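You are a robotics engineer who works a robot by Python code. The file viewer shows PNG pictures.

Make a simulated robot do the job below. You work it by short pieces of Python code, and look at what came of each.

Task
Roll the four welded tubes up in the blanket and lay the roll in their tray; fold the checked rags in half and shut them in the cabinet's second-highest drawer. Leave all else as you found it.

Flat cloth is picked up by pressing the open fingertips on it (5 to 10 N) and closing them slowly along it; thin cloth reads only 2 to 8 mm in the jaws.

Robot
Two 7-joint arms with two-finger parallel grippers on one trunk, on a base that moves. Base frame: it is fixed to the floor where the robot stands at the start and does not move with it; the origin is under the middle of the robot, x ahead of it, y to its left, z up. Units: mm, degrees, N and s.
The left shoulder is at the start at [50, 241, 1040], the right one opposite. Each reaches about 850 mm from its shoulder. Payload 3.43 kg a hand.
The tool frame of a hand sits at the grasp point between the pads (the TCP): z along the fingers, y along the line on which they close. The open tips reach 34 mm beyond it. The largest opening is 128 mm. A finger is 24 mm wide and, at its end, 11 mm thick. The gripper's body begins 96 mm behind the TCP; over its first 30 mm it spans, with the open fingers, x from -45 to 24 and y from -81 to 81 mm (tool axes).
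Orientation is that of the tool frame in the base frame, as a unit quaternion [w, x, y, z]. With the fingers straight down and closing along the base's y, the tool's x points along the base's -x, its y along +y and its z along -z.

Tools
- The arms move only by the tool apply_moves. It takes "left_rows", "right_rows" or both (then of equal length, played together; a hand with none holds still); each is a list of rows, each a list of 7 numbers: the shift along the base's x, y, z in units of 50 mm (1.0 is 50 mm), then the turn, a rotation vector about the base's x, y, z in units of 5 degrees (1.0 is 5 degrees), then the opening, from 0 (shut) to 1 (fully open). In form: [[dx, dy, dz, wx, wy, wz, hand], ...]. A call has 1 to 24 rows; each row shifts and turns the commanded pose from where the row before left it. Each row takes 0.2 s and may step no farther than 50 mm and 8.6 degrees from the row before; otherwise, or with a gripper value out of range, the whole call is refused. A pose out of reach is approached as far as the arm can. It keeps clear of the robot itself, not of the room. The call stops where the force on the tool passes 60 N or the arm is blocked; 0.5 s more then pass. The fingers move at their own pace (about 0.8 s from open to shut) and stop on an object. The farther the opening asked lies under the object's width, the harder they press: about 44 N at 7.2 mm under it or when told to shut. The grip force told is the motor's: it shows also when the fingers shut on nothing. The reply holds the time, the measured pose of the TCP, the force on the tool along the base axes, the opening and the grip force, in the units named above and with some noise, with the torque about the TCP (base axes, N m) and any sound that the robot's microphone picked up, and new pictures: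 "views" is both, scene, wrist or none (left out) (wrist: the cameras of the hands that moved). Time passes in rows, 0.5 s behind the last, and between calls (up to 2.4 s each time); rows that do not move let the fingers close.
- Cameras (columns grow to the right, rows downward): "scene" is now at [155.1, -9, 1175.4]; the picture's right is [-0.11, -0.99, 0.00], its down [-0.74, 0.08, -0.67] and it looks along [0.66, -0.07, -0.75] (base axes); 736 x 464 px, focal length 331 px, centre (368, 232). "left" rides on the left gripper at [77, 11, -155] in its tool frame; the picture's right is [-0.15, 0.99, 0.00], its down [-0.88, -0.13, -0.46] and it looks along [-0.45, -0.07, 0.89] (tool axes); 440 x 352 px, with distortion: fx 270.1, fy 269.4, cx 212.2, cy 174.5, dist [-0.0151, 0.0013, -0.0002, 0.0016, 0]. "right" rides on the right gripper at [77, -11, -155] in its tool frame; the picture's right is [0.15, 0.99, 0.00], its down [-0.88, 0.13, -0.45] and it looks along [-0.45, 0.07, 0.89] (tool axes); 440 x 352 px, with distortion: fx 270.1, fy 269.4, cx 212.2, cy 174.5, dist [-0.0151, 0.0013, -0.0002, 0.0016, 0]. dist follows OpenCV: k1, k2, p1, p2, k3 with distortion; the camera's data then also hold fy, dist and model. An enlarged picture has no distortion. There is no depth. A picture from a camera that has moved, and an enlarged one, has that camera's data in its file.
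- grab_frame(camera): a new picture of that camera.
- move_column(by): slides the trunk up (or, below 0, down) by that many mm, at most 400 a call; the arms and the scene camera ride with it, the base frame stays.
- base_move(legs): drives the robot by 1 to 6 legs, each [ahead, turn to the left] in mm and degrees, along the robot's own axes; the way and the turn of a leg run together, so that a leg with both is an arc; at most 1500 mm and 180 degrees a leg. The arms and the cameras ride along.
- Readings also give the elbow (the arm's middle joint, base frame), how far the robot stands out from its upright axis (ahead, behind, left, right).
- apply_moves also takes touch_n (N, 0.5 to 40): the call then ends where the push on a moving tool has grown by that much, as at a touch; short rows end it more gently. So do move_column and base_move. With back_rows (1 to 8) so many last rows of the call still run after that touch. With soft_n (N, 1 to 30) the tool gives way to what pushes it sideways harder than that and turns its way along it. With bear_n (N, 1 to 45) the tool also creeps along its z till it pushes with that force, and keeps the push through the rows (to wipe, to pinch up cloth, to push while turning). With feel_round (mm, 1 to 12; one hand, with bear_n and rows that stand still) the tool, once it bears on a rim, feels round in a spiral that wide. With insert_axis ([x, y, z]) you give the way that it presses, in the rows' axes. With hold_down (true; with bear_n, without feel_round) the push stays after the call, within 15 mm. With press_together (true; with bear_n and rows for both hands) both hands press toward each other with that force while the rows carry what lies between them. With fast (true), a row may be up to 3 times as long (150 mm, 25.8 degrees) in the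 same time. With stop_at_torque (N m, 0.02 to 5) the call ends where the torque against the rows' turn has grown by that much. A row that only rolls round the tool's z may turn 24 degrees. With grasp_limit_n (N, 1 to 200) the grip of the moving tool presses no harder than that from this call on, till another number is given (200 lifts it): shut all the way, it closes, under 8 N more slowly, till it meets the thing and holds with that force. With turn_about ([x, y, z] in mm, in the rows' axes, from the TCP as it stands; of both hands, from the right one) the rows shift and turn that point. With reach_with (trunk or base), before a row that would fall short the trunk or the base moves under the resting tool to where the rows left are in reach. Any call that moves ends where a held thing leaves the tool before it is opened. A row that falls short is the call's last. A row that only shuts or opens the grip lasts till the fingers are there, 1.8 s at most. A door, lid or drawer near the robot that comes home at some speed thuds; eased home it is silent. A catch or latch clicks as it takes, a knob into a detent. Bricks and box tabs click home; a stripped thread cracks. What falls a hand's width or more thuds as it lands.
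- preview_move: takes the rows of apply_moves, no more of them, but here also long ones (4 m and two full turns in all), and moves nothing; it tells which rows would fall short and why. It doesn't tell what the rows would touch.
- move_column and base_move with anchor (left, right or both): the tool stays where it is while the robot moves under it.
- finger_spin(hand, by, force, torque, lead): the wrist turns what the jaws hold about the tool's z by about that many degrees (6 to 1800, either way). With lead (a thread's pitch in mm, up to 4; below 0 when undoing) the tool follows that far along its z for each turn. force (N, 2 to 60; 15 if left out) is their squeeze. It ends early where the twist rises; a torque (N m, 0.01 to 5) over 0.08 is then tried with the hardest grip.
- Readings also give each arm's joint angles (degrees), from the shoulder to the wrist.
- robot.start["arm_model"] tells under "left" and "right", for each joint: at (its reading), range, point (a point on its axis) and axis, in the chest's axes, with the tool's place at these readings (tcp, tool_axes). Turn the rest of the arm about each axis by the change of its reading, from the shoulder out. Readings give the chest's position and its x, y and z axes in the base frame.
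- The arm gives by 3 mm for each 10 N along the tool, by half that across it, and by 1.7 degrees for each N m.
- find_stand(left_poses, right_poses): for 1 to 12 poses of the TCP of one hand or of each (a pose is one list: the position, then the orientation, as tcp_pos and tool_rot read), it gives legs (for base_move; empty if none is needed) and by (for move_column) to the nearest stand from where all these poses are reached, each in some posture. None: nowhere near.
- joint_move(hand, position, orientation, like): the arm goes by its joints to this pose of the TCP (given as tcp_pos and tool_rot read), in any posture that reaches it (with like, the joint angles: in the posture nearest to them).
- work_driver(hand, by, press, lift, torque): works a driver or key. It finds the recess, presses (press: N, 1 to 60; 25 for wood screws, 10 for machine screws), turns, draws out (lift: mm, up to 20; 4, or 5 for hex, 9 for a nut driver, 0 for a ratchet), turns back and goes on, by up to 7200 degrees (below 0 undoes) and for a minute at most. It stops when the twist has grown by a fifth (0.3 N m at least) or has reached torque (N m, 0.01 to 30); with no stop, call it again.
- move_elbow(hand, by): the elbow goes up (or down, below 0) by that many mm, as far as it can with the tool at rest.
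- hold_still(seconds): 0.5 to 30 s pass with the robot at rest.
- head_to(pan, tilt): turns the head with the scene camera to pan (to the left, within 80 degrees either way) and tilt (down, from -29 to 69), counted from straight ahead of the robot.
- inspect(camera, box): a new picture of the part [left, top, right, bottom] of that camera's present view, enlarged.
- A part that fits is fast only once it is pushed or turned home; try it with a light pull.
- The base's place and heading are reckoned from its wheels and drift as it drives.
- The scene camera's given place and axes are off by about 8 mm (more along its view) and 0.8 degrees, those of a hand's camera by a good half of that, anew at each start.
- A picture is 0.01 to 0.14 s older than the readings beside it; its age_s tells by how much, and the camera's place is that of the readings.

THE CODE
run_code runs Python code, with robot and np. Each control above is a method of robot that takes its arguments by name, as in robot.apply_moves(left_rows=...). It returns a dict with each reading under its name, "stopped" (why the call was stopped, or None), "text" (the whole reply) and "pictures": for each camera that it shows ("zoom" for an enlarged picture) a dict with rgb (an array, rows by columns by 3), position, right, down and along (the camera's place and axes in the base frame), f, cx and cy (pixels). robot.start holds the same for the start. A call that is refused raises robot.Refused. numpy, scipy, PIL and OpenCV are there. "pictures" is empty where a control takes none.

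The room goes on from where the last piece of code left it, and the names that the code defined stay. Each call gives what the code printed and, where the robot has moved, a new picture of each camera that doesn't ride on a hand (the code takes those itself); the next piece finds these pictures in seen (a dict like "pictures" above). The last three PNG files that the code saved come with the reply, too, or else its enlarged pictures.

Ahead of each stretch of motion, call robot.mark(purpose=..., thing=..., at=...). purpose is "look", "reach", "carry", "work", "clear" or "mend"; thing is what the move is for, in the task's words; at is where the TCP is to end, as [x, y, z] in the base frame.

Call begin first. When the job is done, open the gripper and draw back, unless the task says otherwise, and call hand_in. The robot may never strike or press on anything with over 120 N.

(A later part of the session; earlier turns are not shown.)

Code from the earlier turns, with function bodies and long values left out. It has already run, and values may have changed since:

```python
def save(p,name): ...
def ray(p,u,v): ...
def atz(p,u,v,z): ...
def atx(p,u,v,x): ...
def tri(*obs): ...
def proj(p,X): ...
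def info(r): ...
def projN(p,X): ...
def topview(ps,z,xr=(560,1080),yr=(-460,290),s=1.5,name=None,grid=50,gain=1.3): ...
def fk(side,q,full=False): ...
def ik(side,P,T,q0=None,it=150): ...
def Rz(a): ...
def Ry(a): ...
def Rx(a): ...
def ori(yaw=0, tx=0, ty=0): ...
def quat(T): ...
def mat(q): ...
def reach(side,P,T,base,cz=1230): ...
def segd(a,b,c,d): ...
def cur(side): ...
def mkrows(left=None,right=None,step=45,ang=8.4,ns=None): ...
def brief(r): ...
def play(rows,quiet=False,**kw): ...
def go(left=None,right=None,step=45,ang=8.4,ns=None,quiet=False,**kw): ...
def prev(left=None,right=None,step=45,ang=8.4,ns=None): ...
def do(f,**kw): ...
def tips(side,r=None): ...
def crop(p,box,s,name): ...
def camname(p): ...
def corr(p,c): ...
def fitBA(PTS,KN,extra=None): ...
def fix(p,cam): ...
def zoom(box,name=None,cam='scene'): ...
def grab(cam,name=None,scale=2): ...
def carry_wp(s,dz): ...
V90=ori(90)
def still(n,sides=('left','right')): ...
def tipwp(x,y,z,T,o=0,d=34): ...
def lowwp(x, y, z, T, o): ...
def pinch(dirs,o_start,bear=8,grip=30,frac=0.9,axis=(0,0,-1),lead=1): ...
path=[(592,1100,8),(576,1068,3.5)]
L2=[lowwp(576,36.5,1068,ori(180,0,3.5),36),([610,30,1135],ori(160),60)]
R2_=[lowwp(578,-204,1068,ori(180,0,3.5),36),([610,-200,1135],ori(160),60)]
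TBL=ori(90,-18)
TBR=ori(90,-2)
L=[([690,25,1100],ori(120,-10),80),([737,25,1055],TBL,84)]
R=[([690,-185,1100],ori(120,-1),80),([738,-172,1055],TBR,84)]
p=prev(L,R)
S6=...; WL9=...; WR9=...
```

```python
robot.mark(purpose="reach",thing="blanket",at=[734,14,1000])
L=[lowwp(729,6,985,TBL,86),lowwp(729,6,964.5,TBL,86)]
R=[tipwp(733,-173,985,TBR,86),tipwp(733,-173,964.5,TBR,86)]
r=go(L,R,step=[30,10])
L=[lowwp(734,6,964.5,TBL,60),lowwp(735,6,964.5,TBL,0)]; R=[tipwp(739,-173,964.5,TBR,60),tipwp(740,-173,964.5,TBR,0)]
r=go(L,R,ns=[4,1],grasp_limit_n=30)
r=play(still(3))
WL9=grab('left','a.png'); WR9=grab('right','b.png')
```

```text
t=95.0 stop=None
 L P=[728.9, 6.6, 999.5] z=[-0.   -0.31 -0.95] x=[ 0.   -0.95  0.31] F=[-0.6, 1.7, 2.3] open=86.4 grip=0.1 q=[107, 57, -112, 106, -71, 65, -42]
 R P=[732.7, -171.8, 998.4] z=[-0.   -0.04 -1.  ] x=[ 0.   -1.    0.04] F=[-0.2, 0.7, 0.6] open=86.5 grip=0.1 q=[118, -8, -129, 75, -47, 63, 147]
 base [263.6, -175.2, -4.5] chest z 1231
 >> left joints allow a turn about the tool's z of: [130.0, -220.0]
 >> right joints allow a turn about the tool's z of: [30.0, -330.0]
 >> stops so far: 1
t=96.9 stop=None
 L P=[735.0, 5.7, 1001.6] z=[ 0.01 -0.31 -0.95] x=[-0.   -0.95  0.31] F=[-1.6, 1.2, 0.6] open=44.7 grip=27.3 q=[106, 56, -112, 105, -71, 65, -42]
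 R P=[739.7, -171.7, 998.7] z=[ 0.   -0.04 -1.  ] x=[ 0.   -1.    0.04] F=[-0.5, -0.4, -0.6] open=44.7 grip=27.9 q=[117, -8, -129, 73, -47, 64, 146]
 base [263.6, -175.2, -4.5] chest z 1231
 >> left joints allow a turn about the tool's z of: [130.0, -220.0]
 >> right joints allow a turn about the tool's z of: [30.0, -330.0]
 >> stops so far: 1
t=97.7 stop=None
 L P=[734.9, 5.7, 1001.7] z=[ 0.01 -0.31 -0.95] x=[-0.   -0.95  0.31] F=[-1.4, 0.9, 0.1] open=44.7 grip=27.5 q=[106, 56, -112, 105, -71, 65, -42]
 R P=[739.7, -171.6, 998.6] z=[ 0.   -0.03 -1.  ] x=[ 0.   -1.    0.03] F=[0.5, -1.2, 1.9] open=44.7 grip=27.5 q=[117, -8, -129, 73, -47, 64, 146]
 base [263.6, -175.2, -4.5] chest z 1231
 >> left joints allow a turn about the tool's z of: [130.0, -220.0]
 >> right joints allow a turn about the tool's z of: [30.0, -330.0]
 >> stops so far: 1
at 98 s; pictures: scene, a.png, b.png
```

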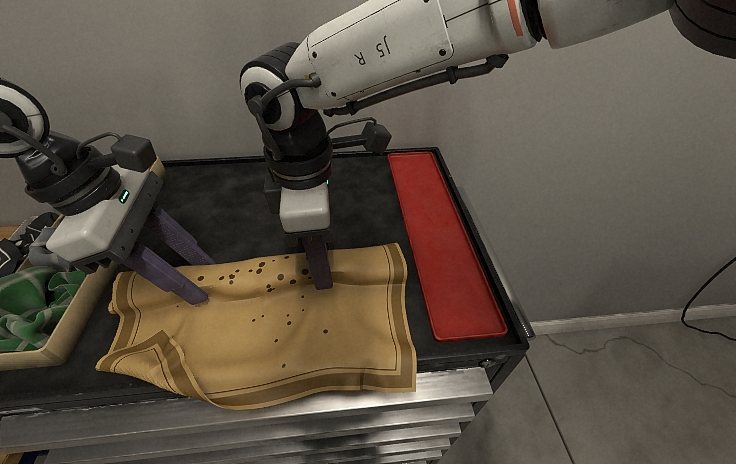

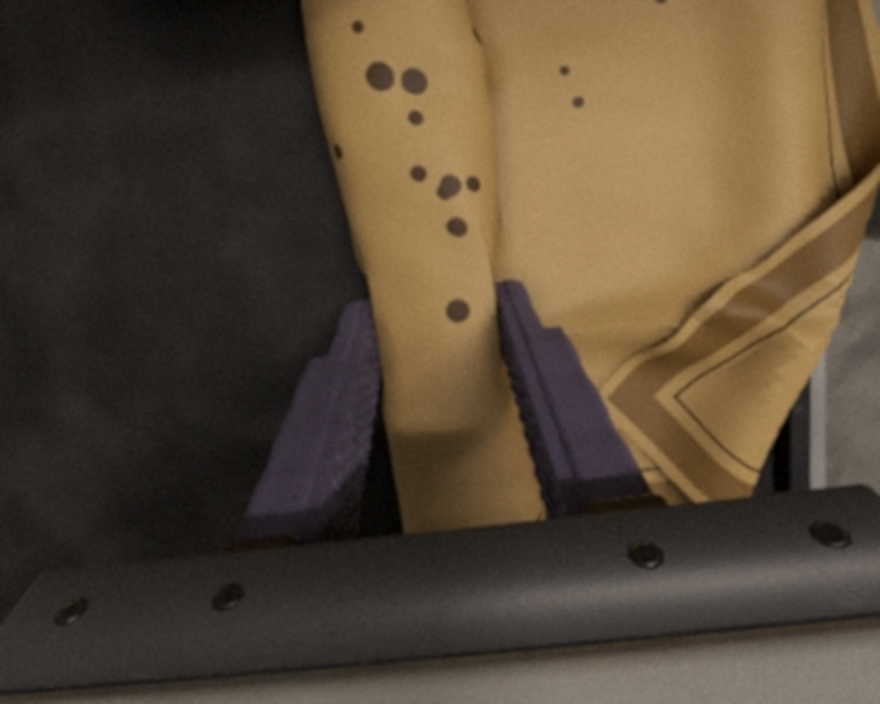

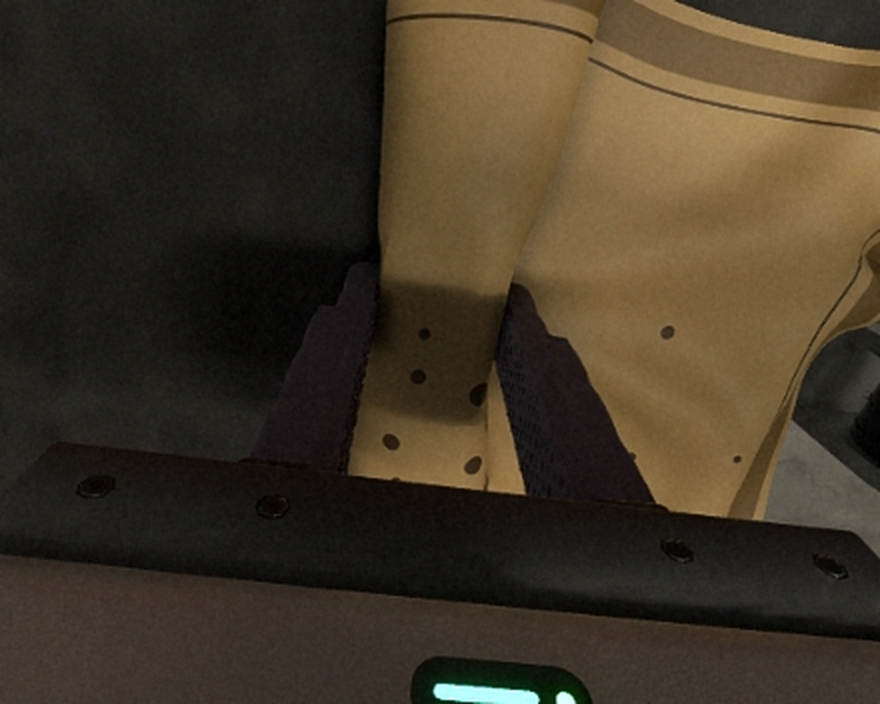

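```python
PL,TL,_=cur('left'); PR,TR,_=cur('right')
GL,GR=PL.copy(),PR.copy(); GTL,GTR=TBL,TBR
def both(ds,o=0): return [(GL+d,GTL,o) for d in ds],[(GR+d,GTR,o) for d in ds]
L,R=both([[0,0,12],[8,0,50],[30,0,120],[65,0,170]])
p=prev(L,R,step=30)
if 'every row is in reach' in p['text']:
    robot.mark(purpose="work",thing="blanket",at=[float(x) for x in L[-1][0]])
    r=go(L,R,step=[8,25,30,30])
    WL9=grab('left','a.png'); WR9=grab('right','b.png')
```

```text
9 rows: every row is in reach
t=100.3 stop=None
 L P=[800.6, 5.8, 1171.0] z=[-0.   -0.31 -0.95] x=[-0.   -0.95  0.31] F=[-0.2, 1.8, -5.0] open=44.5 grip=27.2 q=[118, 44, -104, 78, -57, 88, -51]
 R P=[805.8, -171.4, 1167.8] z=[ 0.   -0.04 -1.  ] x=[ 0.   -1.    0.04] F=[-1.7, -0.9, -5.1] open=44.7 grip=27.6 q=[118, -15, -118, 33, -47, 96, 129]
 base [263.6, -175.2, -4.5] chest z 1230
 >> left joints allow a turn about the tool's z of: [120.0, -240.0]
 >> right joints allow a turn about the tool's z of: [10.0, -300.0]
 >> stops so far: 1
at 101 s; pictures: scene, a.png, b.png
```

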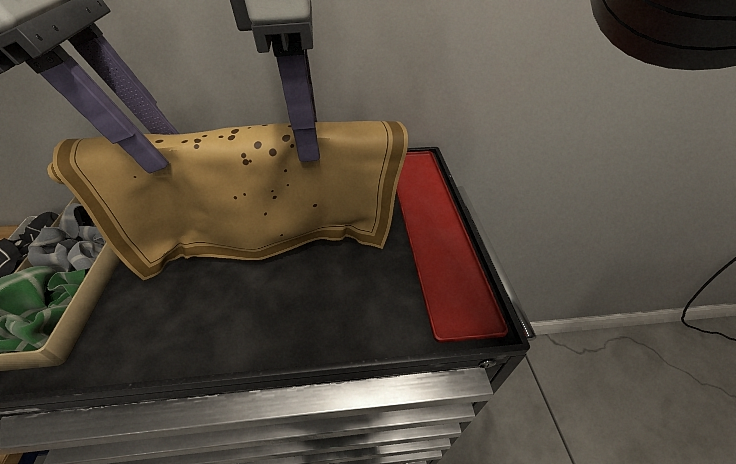

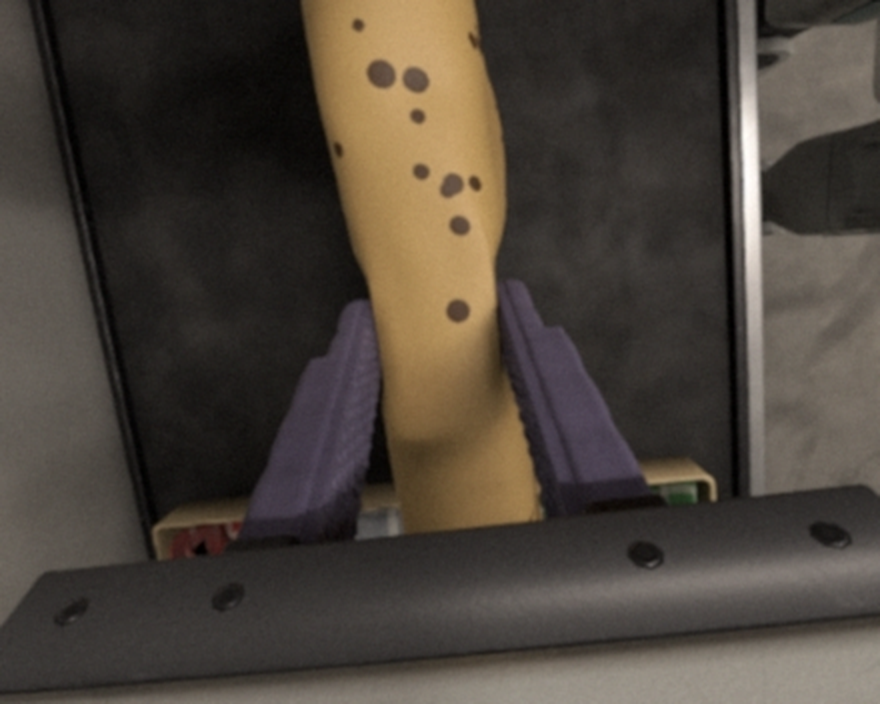

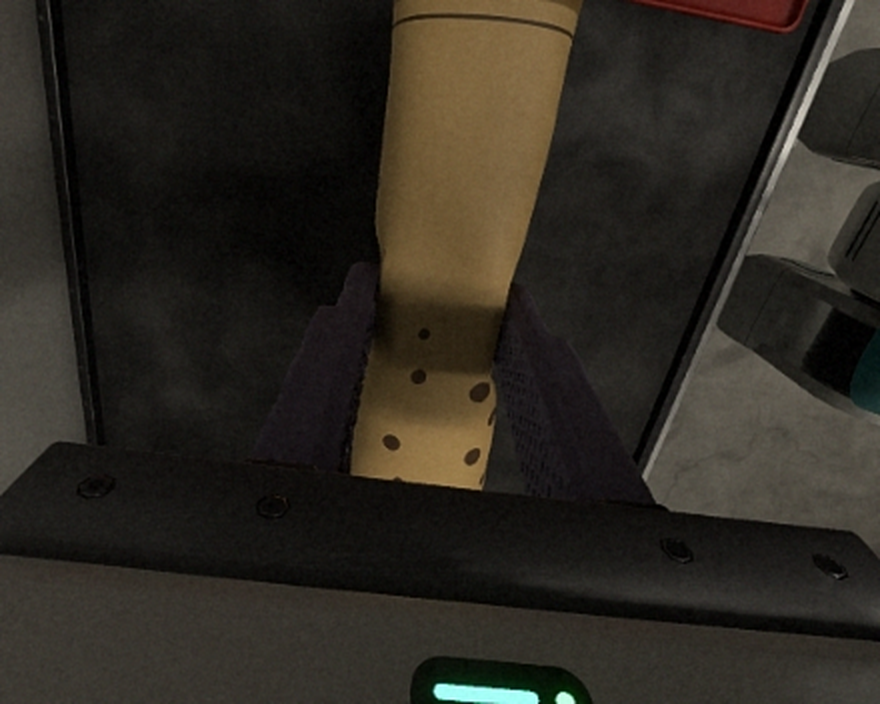

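```python
S7=grab('scene')
print([atx(S7,u,v,780).round(0) for u,v in [(385,247),(240,259),(145,279),(310,160)]])
L,R=both([[78,0,150],[70,0,135],[40,0,122],[8,0,106],[-22,0,82],[-46,0,55],[-60,0,28],[-66,0,10],[-67,0,1]])
p=prev(L,R,step=25)
```

```text
[array([ 780., -272.,  958.]), array([780., -46., 961.]), array([780., 105., 934.]), array([ 780., -172., 1131.])]
14 rows: every row is in reach
at 102 s; pictures: scene
```

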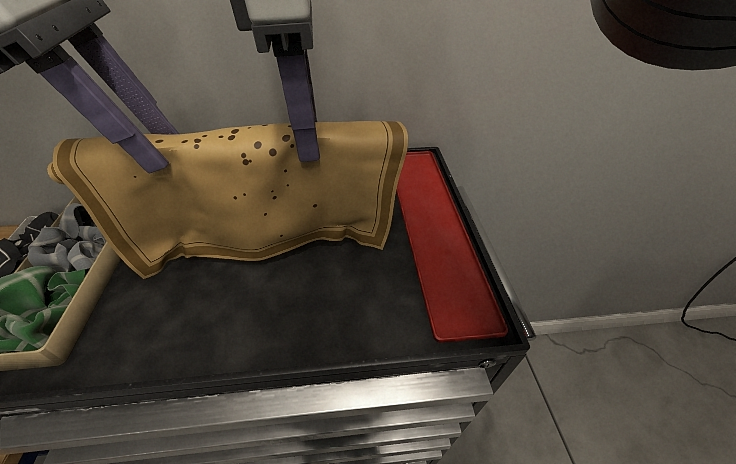

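```python
L,R=both([[74,0,152],[58,0,138],[28,0,126],[-2,0,108],[-29,0,84],[-49,0,57],[-61,0,28],[-66,0,10],[-66,0,1.5]])
robot.mark(purpose="work",thing="blanket",at=[float(x) for x in L[-1][0]])
r=go(L,R,step=[25,22,22,22,22,22,22,12,5])
WL9=grab('left','a.png'); WR9=grab('right','b.png')
```

```text
t=105.9 stop=None
 L P=[669.2, 5.8, 1003.4] z=[-0.   -0.31 -0.95] x=[ 0.   -0.95  0.31] F=[-1.6, 1.4, -0.6] open=44.5 grip=27.2 q=[110, 64, -114, 120, -75, 65, -34]
 R P=[673.4, -171.9, 1001.0] z=[-0.   -0.03 -1.  ] x=[-0.01 -1.    0.03] F=[-1.0, 2.4, -1.8] open=44.7 grip=28.0 q=[121, -3, -124, 91, -54, 61, 160]
 base [263.6, -175.2, -4.5] chest z 1230
 >> left joints allow a turn about the tool's z of: [140.0, -210.0]
 >> right joints allow a turn about the tool's z of: [20.0, -340.0]
 >> stops so far: 1
at 106 s; pictures: scene, a.png, b.png
```

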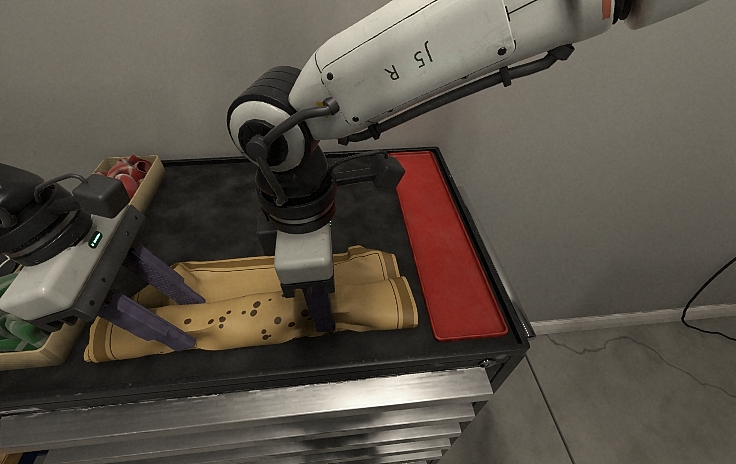

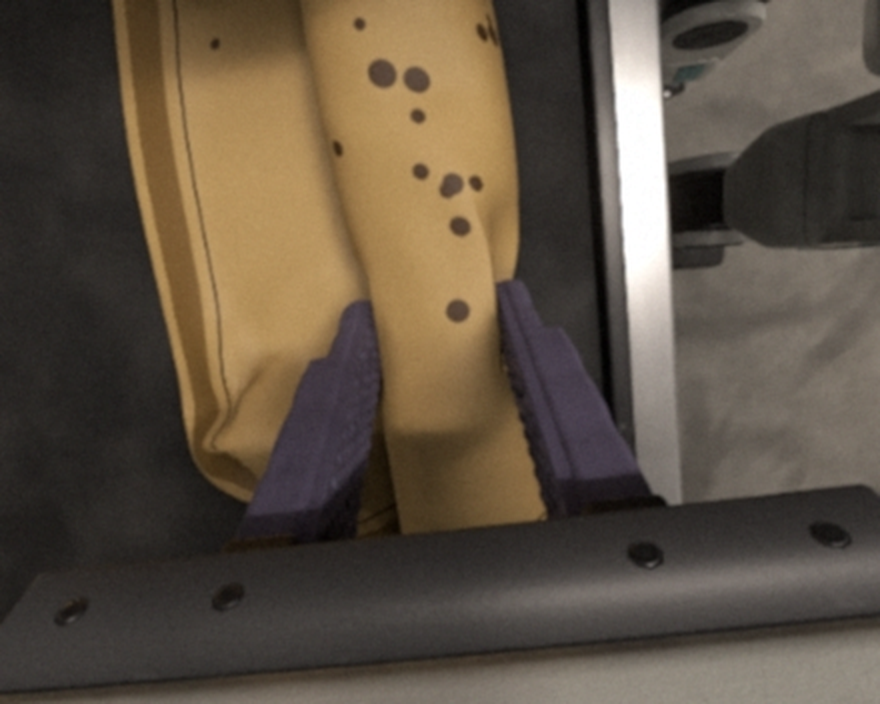

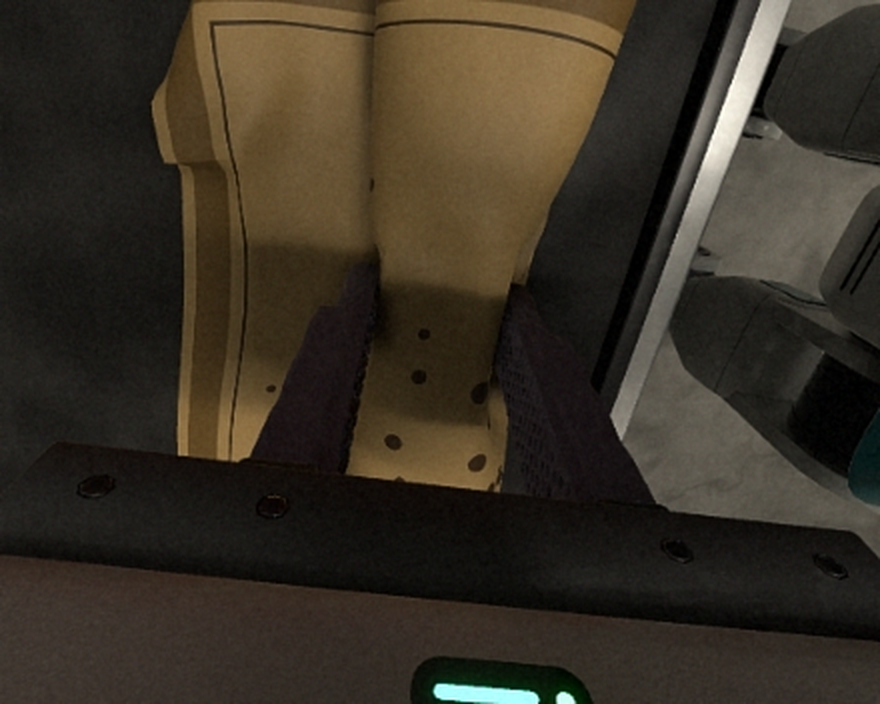

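```python
robot.mark(purpose="clear",thing="blanket",at=[655,20,1050])
L=[(GL+[-67,0,1.5],None,70),(GL+[-68,10,38],None,72),tipwp(640,20,1022,V90,40)]
R=[(GR+[-67,0,2],None,70),(GR+[-68,0,40],None,72),tipwp(643,-190,1022,V90,40)]
p=prev(L,R)
if 'every row is in reach' in p['text']:
    r=go(L,R,step=25,ns=[2,0,0])
    WL9=grab('left','a.png'); WR9=grab('right','b.png'); S8=grab('scene')
```

```text
5 rows: every row is in reach
t=108.9 stop=None
 L P=[639.2, 20.7, 1055.9] z=[ 0.   -0.01 -1.  ] x=[ 0.   -1.    0.01] F=[-0.1, 0.8, 2.0] open=44.4 grip=0.1 q=[121, 56, -113, 125, -74, 82, -20]
 R P=[642.8, -189.8, 1055.8] z=[ 0. -0. -1.] x=[ 0. -1.  0.] F=[-0.3, 0.9, 0.9] open=39.8 grip=0.0 q=[129, 4, -119, 100, -51, 62, 161]
 base [263.6, -175.2, -4.5] chest z 1230
 >> left joints allow a turn about the tool's z of: [150.0, -200.0]
 >> right joints allow a turn about the tool's z of: [40.0, -340.0]
 >> stops so far: 1
at 109 s; pictures: scene, a.png, b.png
```

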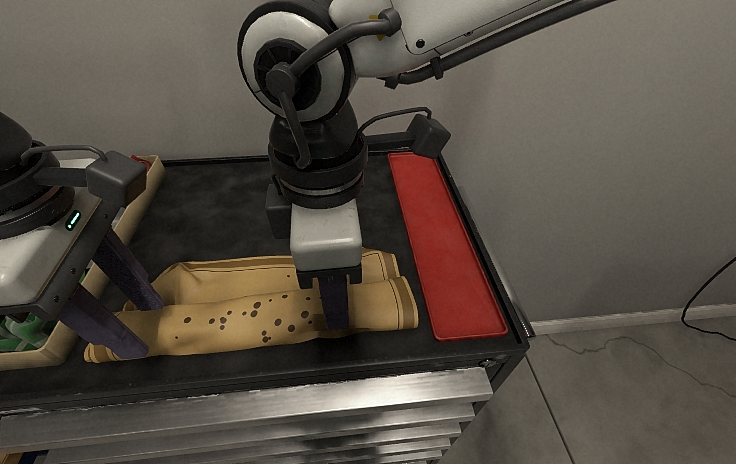

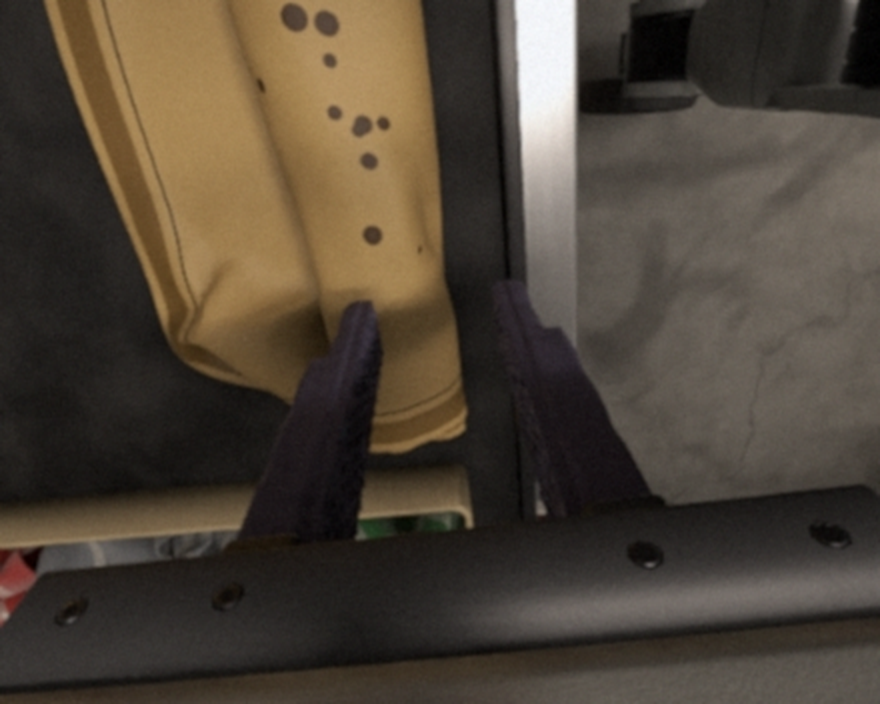

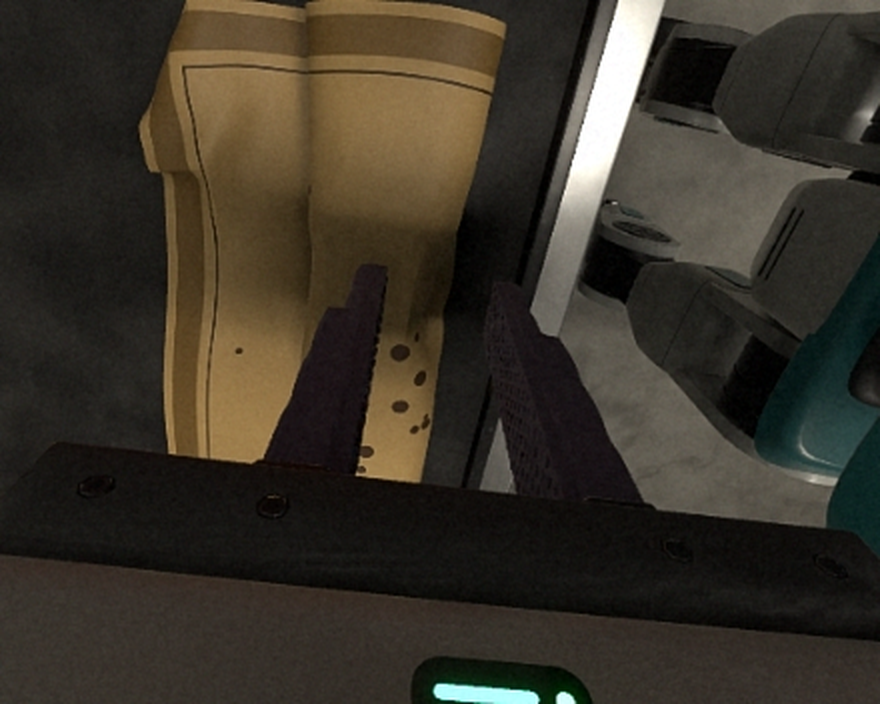

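```python
print(tri((WL9,373/2,235/2),(S8,187,321)),tri((WL9,293/2,17/2),(S8,253,312)),tri((WR9,400/2,353/2),(S8,304,314)))
topview([WL9],975,xr=(590,820),yr=(-130,150),s=3,name='a.png',grid=25)
topview([WR9],975,xr=(590,820),yr=(-320,-40),s=3,name='b.png',grid=25)
c=zoom([70,240,230,370],'c.png')
```

```text
(array([662.297,  -7.291, 991.458]), [0.3, 0.3]) (array([673.466, -85.779, 984.014]), [4.7, 4.7]) (array([ 654.028, -148.153,  991.823]), [0.2, 0.2])
at 109 s; pictures: a.png, b.png, c.png
```

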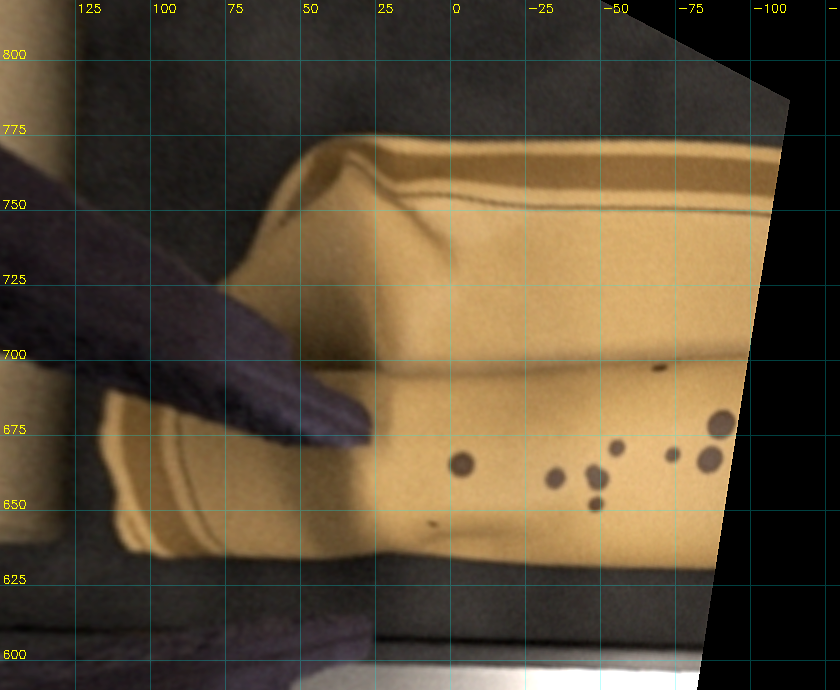

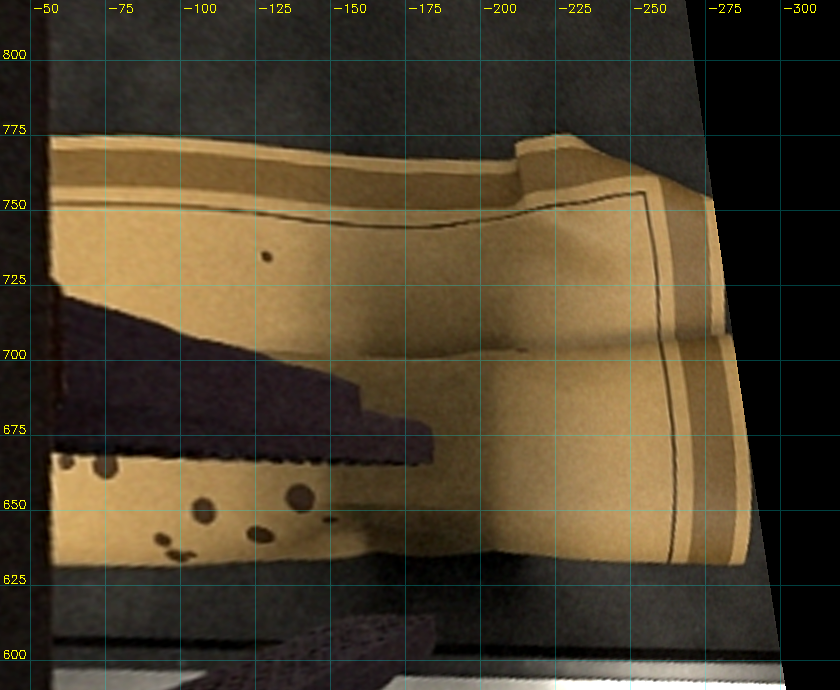

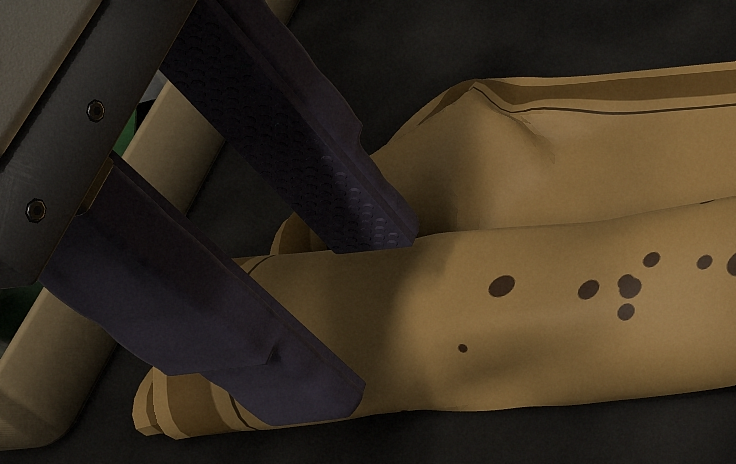

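```python
robot.mark(purpose="work",thing="blanket",at=[710,18,1020])
r=go([tipwp(638,16,990,V90,26)],[tipwp(642,-186,990,V90,26)],step=16,quiet=True)
r=play(still(6),bear_n=6)
rows=[[6/50,0,0,0,0,0,26/128]]*11
r=play({'left':rows,'right':rows},bear_n=6)
WL9=grab('left','a.png'); WR9=grab('right','b.png')
```

```text
t=111.4 stop=None
 L P=[638.1, 15.4, 1018.9] z=[ 0.  0. -1.] x=[-0. -1. -0.] F=[-0.4, 1.7, 6.0] open=26.4 grip=0.0 q=[116, 54, -115, 126, -79, 78, -18]
 R P=[642.2, -185.7, 1019.0] z=[ 0.  0. -1.] x=[ 0. -1.  0.] F=[-1.3, -0.1, 5.3] open=25.7 grip=0.0 q=[126, 1, -122, 101, -54, 57, 163]
 base [263.6, -175.2, -4.5] chest z 1230
 >> left joints allow a turn about the tool's z of: [150.0, -190.0]
 >> right joints allow a turn about the tool's z of: [30.0, -340.0]
 >> stops so far: 1
t=114.7 stop=None
 L P=[702.8, 15.1, 1019.0] z=[ 0.  0. -1.] x=[-0.01 -1.   -0.  ] F=[-2.2, 0.7, 5.3] open=25.2 grip=0.0 q=[112, 49, -113, 111, -78, 79, -27]
 R P=[706.2, -186.2, 1018.6] z=[ 0.  0. -1.] x=[-0.01 -1.   -0.  ] F=[-2.6, 1.9, 5.4] open=25.7 grip=0.1 q=[120, 0, -123, 86, -53, 63, 153]
 base [263.6, -175.2, -4.5] chest z 1230
 >> left joints allow a turn about the tool's z of: [140.0, -210.0]
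 >> right joints allow a turn about the tool's z of: [30.0, -330.0]
 >> stops so far: 1
at 115 s; pictures: scene, a.png, b.png
```

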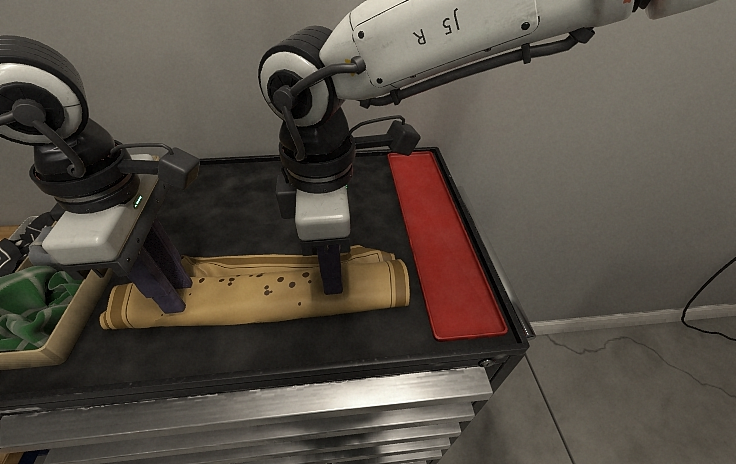

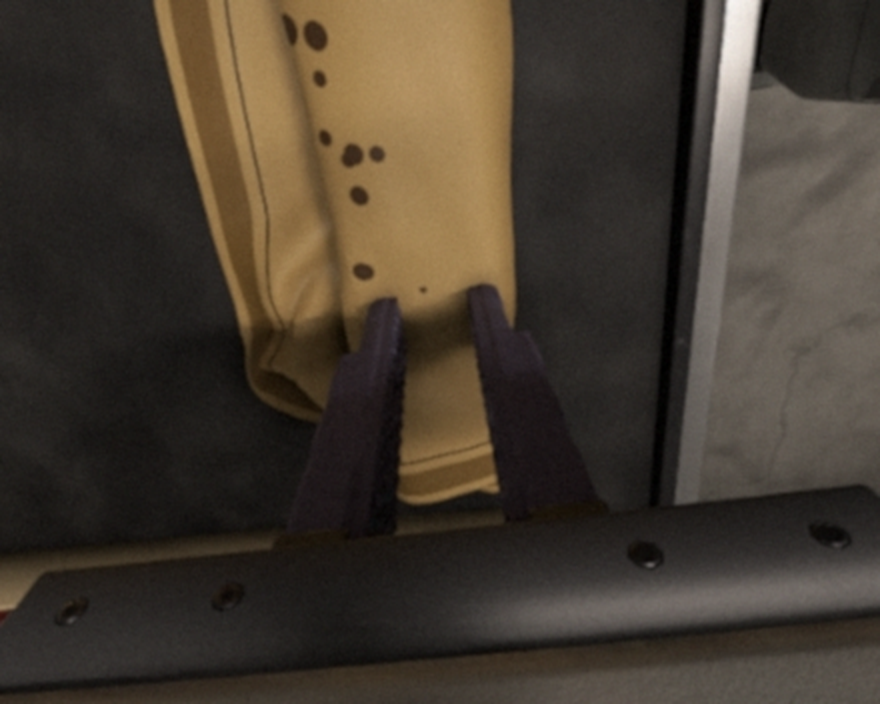

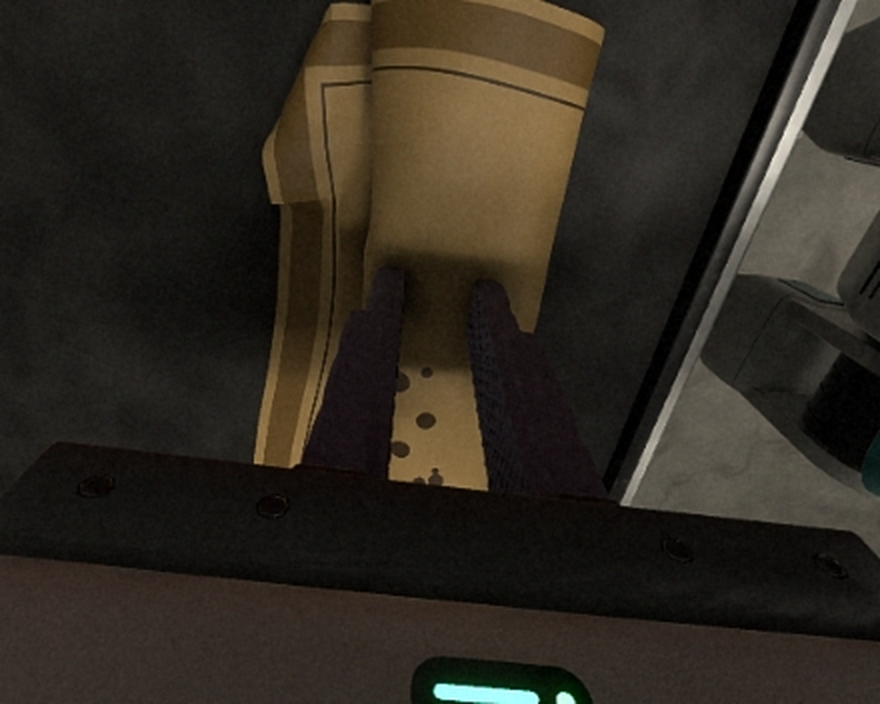

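```python
robot.mark(purpose="work",thing="blanket",at=[755,15,1019])
rows=[[6.5/50,0,0,0,0,0,26/128]]*8
r=play({'left':rows,'right':rows},bear_n=6)
WL9=grab('left','a.png'); WR9=grab('right','b.png')
```

```text
t=116.6 stop=None
 L P=[753.5, 14.9, 1018.8] z=[-0.01  0.   -1.  ] x=[-0.01 -1.   -0.  ] F=[-5.5, -0.1, 8.1] open=25.8 grip=1.6 q=[109, 44, -112, 98, -76, 80, -35]
 R P=[757.4, -185.6, 1017.9] z=[-0.  0. -1.] x=[-0.01 -1.   -0.  ] F=[-4.7, 0.5, 7.7] open=26.0 grip=1.4 q=[114, -2, -123, 71, -52, 69, 145]
 base [263.6, -175.2, -4.5] chest z 1230
 >> left joints allow a turn about the tool's z of: [130.0, -210.0]
 >> right joints allow a turn about the tool's z of: [40.0, -320.0]
 >> stops so far: 1
at 117 s; pictures: scene, a.png, b.png
```

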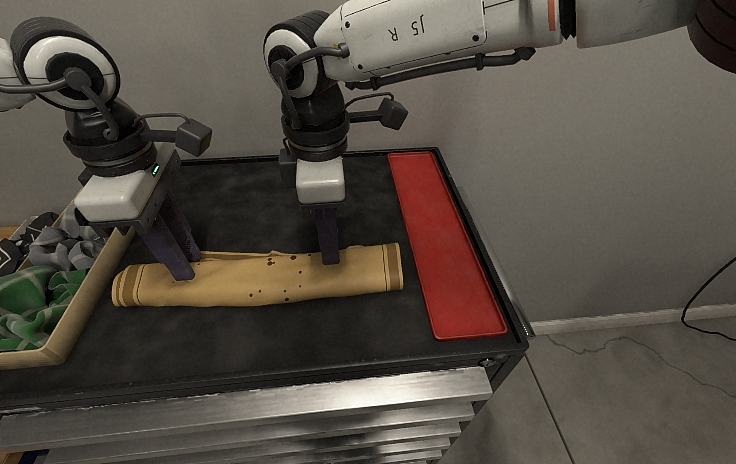

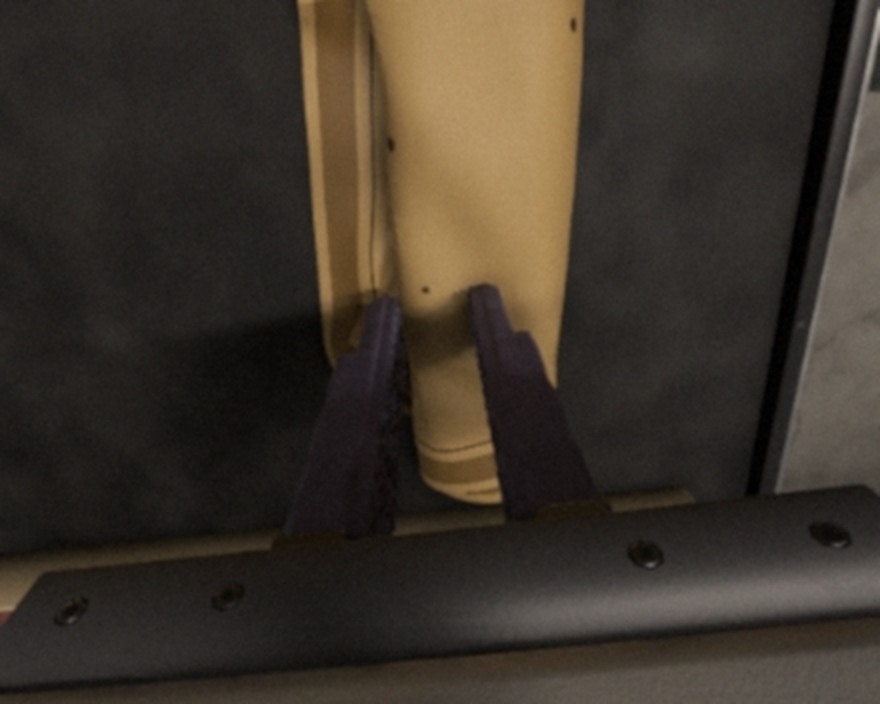

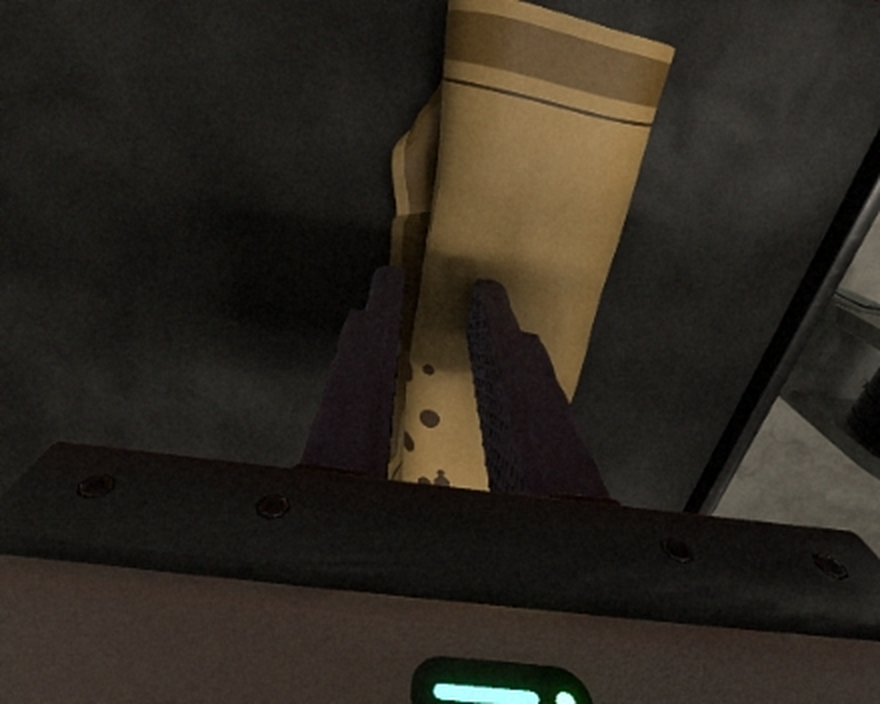

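```python
robot.mark(purpose="work",thing="blanket",at=[790,15,1019])
L=[tipwp(752,15,1002,V90,26),tipwp(705,15,1004,V90,26),tipwp(694,15,989,V90,26)]
R=[tipwp(756,-186,1002,V90,26),tipwp(709,-186,1004,V90,26),tipwp(698,-186,989,V90,26)]
r=go(L,R,step=[20,30,12],quiet=True)
rows=[[0,0,0,0,0,0,26/128]]*5+[[6.5/50,0,0,0,0,0,26/128]]*10
r=play({'left':rows,'right':rows},bear_n=6)
WL9=grab('left','a.png'); WR9=grab('right','b.png')
```

```text
t=121.6 stop=None
 L P=[759.1, 14.9, 1019.0] z=[ 0.01  0.   -1.  ] x=[ 0. -1.  0.] F=[-3.3, 0.5, 7.3] open=25.3 grip=0.1 q=[109, 44, -111, 98, -78, 80, -34]
 R P=[762.9, -186.2, 1018.3] z=[-0.  0. -1.] x=[ 0. -1. -0.] F=[-2.9, -2.0, 6.6] open=25.8 grip=0.6 q=[114, -3, -123, 69, -53, 69, 144]
 base [263.6, -175.2, -4.5] chest z 1230
 >> left joints allow a turn about the tool's z of: [130.0, -210.0]
 >> right joints allow a turn about the tool's z of: [30.0, -320.0]
 >> stops so far: 1
at 122 s; pictures: scene, a.png, b.png
```

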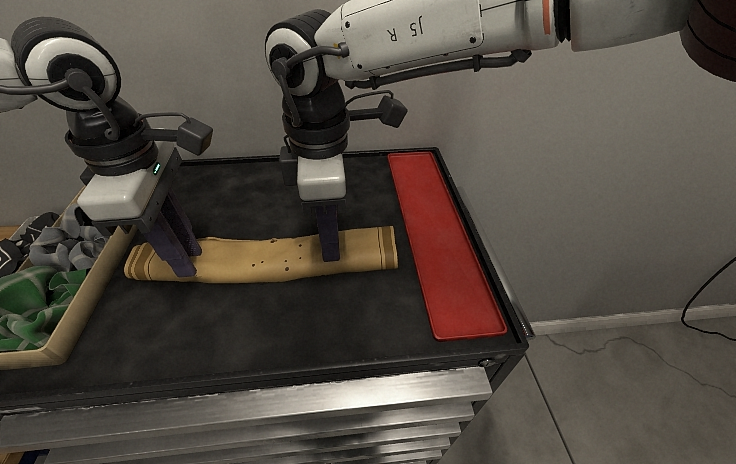

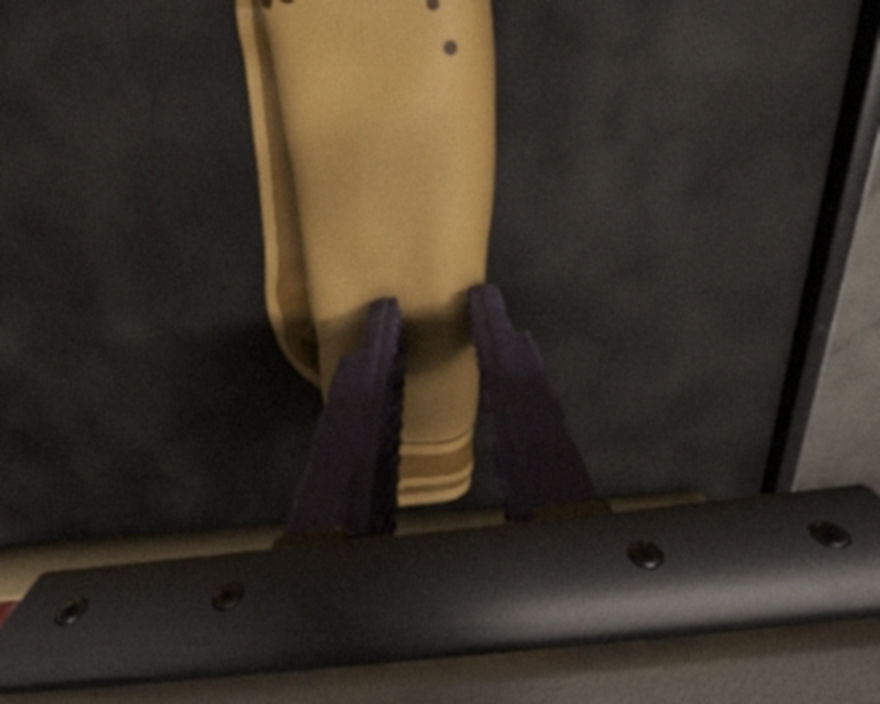

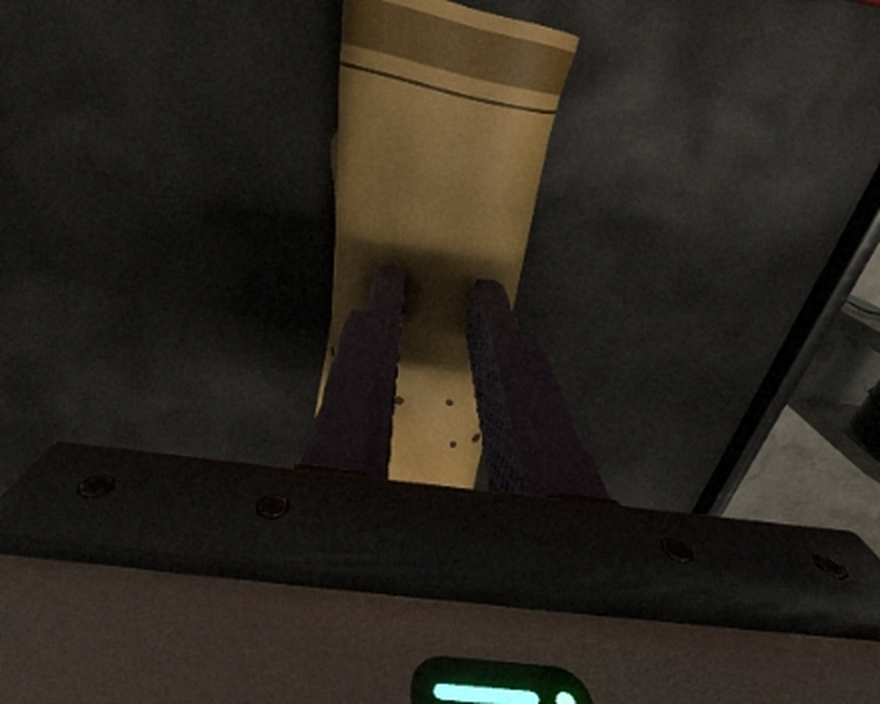

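```python
robot.mark(purpose="work",thing="blanket",at=[812,15,1019])
rows=[[6.5/50,0,0,0,0,0,26/128]]*8
r=play({'left':rows,'right':rows},bear_n=6)
WL9=grab('left','a.png'); WR9=grab('right','b.png')
```

```text
t=123.9 stop=None
 L P=[811.1, 15.2, 1019.1] z=[ 0.01 -0.   -1.  ] x=[ 0. -1.  0.] F=[-3.8, -0.9, 5.3] open=25.3 grip=0.1 q=[105, 38, -110, 83, -76, 81, -43]
 R P=[814.8, -186.4, 1018.1] z=[-0.  0. -1.] x=[ 0. -1. -0.] F=[-4.9, 1.6, 6.0] open=25.8 grip=0.1 q=[107, -8, -123, 49, -52, 76, 133]
 base [263.6, -175.2, -4.5] chest z 1230
 >> left joints allow a turn about the tool's z of: [130.0, -220.0]
 >> right joints allow a turn about the tool's z of: [40.0, -310.0]
 >> stops so far: 1
at 124 s; pictures: scene, a.png, b.png
```

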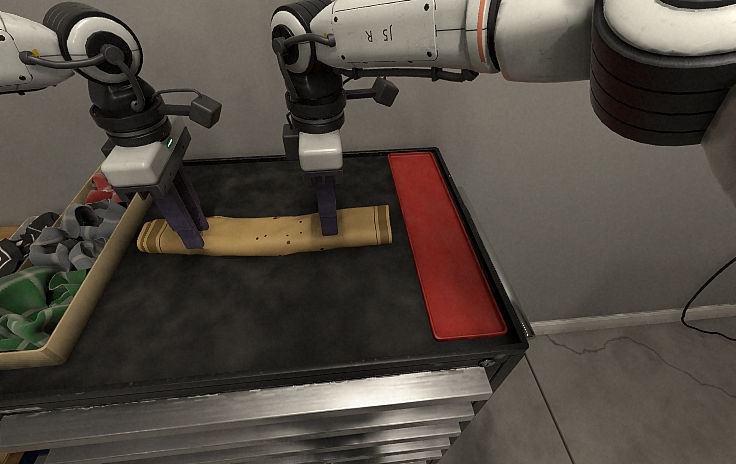

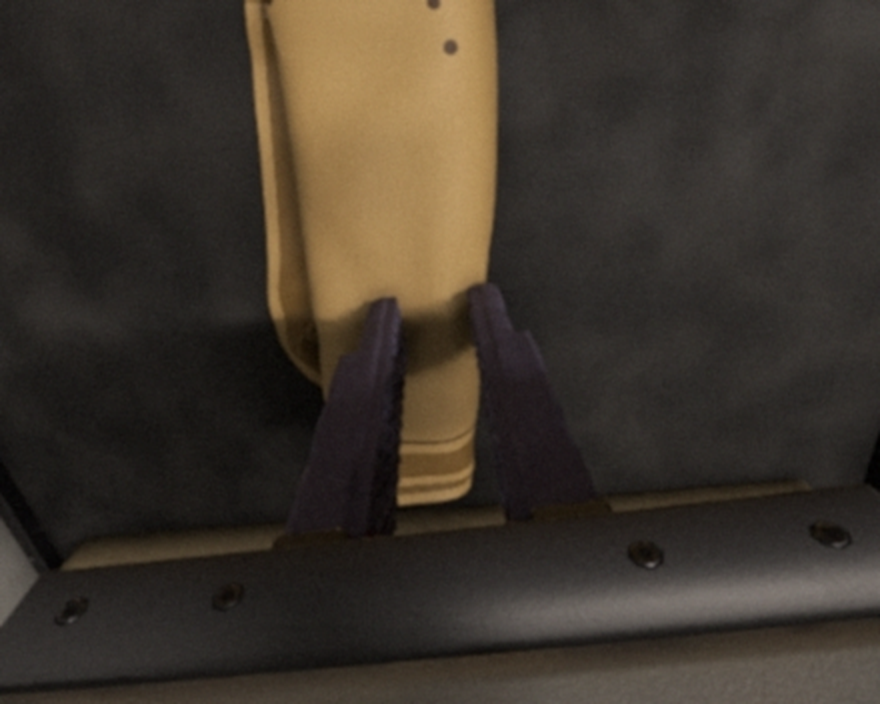

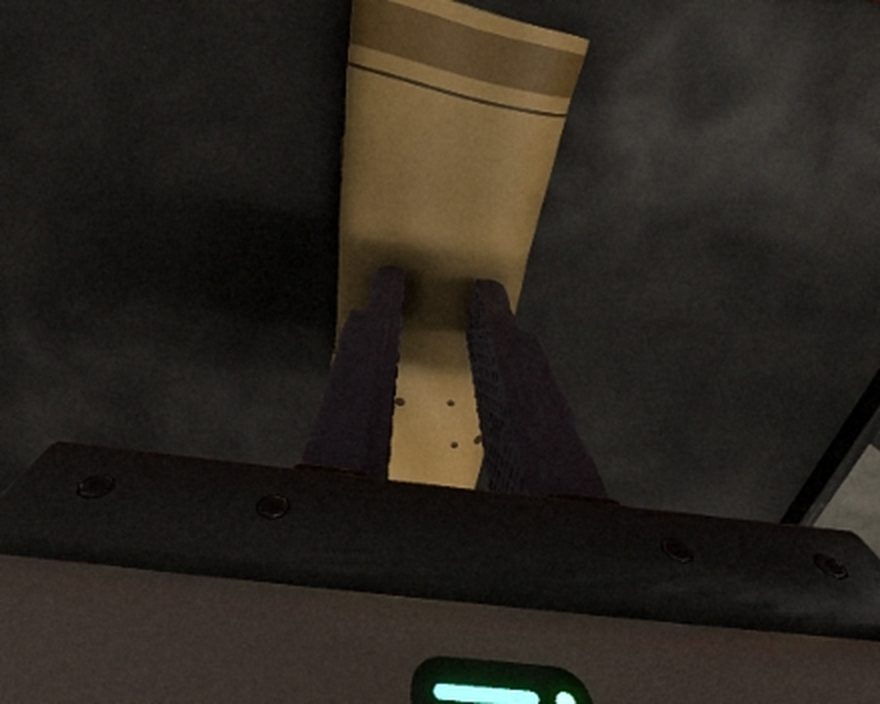

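```python
TBL=ori(90,-26); TBR=ori(90,-7)
L=[tipwp(811,15,1000,ori(90,-3),40),lowwp(823,4,1010,TBL,84)]
R=[tipwp(815,-186,1000,V90,40),lowwp(825,-175,1010,TBR,84)]
p=prev(L+[lowwp(818,4,965,TBL,84)],R+[lowwp(825,-175,965,TBR,84)])
```

```text
6 rows: every row is in reach
at 124 s; pictures: scene
```

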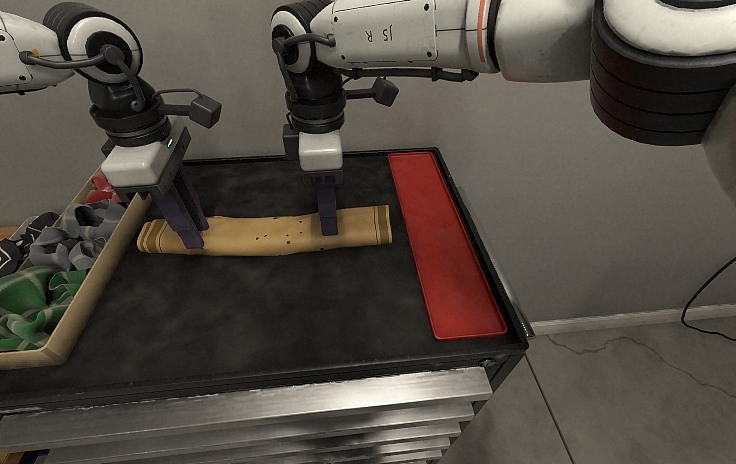

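```python
def rollwp(gL,gR,C0,C,a):
    R_=Rz(a); return [(np.array(C)+R_@(g[0]-np.array(C0)),R_@g[1],0) for g in (gL,gR)]
gL=lowwp(816,4,966,TBL,0); gR=lowwp(819,-175,966,TBR,0); C0=[817.5,-86.5,961]
W=[rollwp(gL,gR,C0,C,a) for C,a in (([805,-95,1030],0),([790,-190,1040],45),([822,-300,1020],88.7),([826,-362,975],88.7),([826,-362,963],88.7))]
p=prev([gL]+[w[0] for w in W],[gR]+[w[1] for w in W])
print(W[-1][0][0],W[-1][1][0])
```

```text
21 rows: every row is in reach
[ 730.473 -361.333 1003.381] [ 921.284 -362.662 1003.087]
at 124 s; pictures: scene
```

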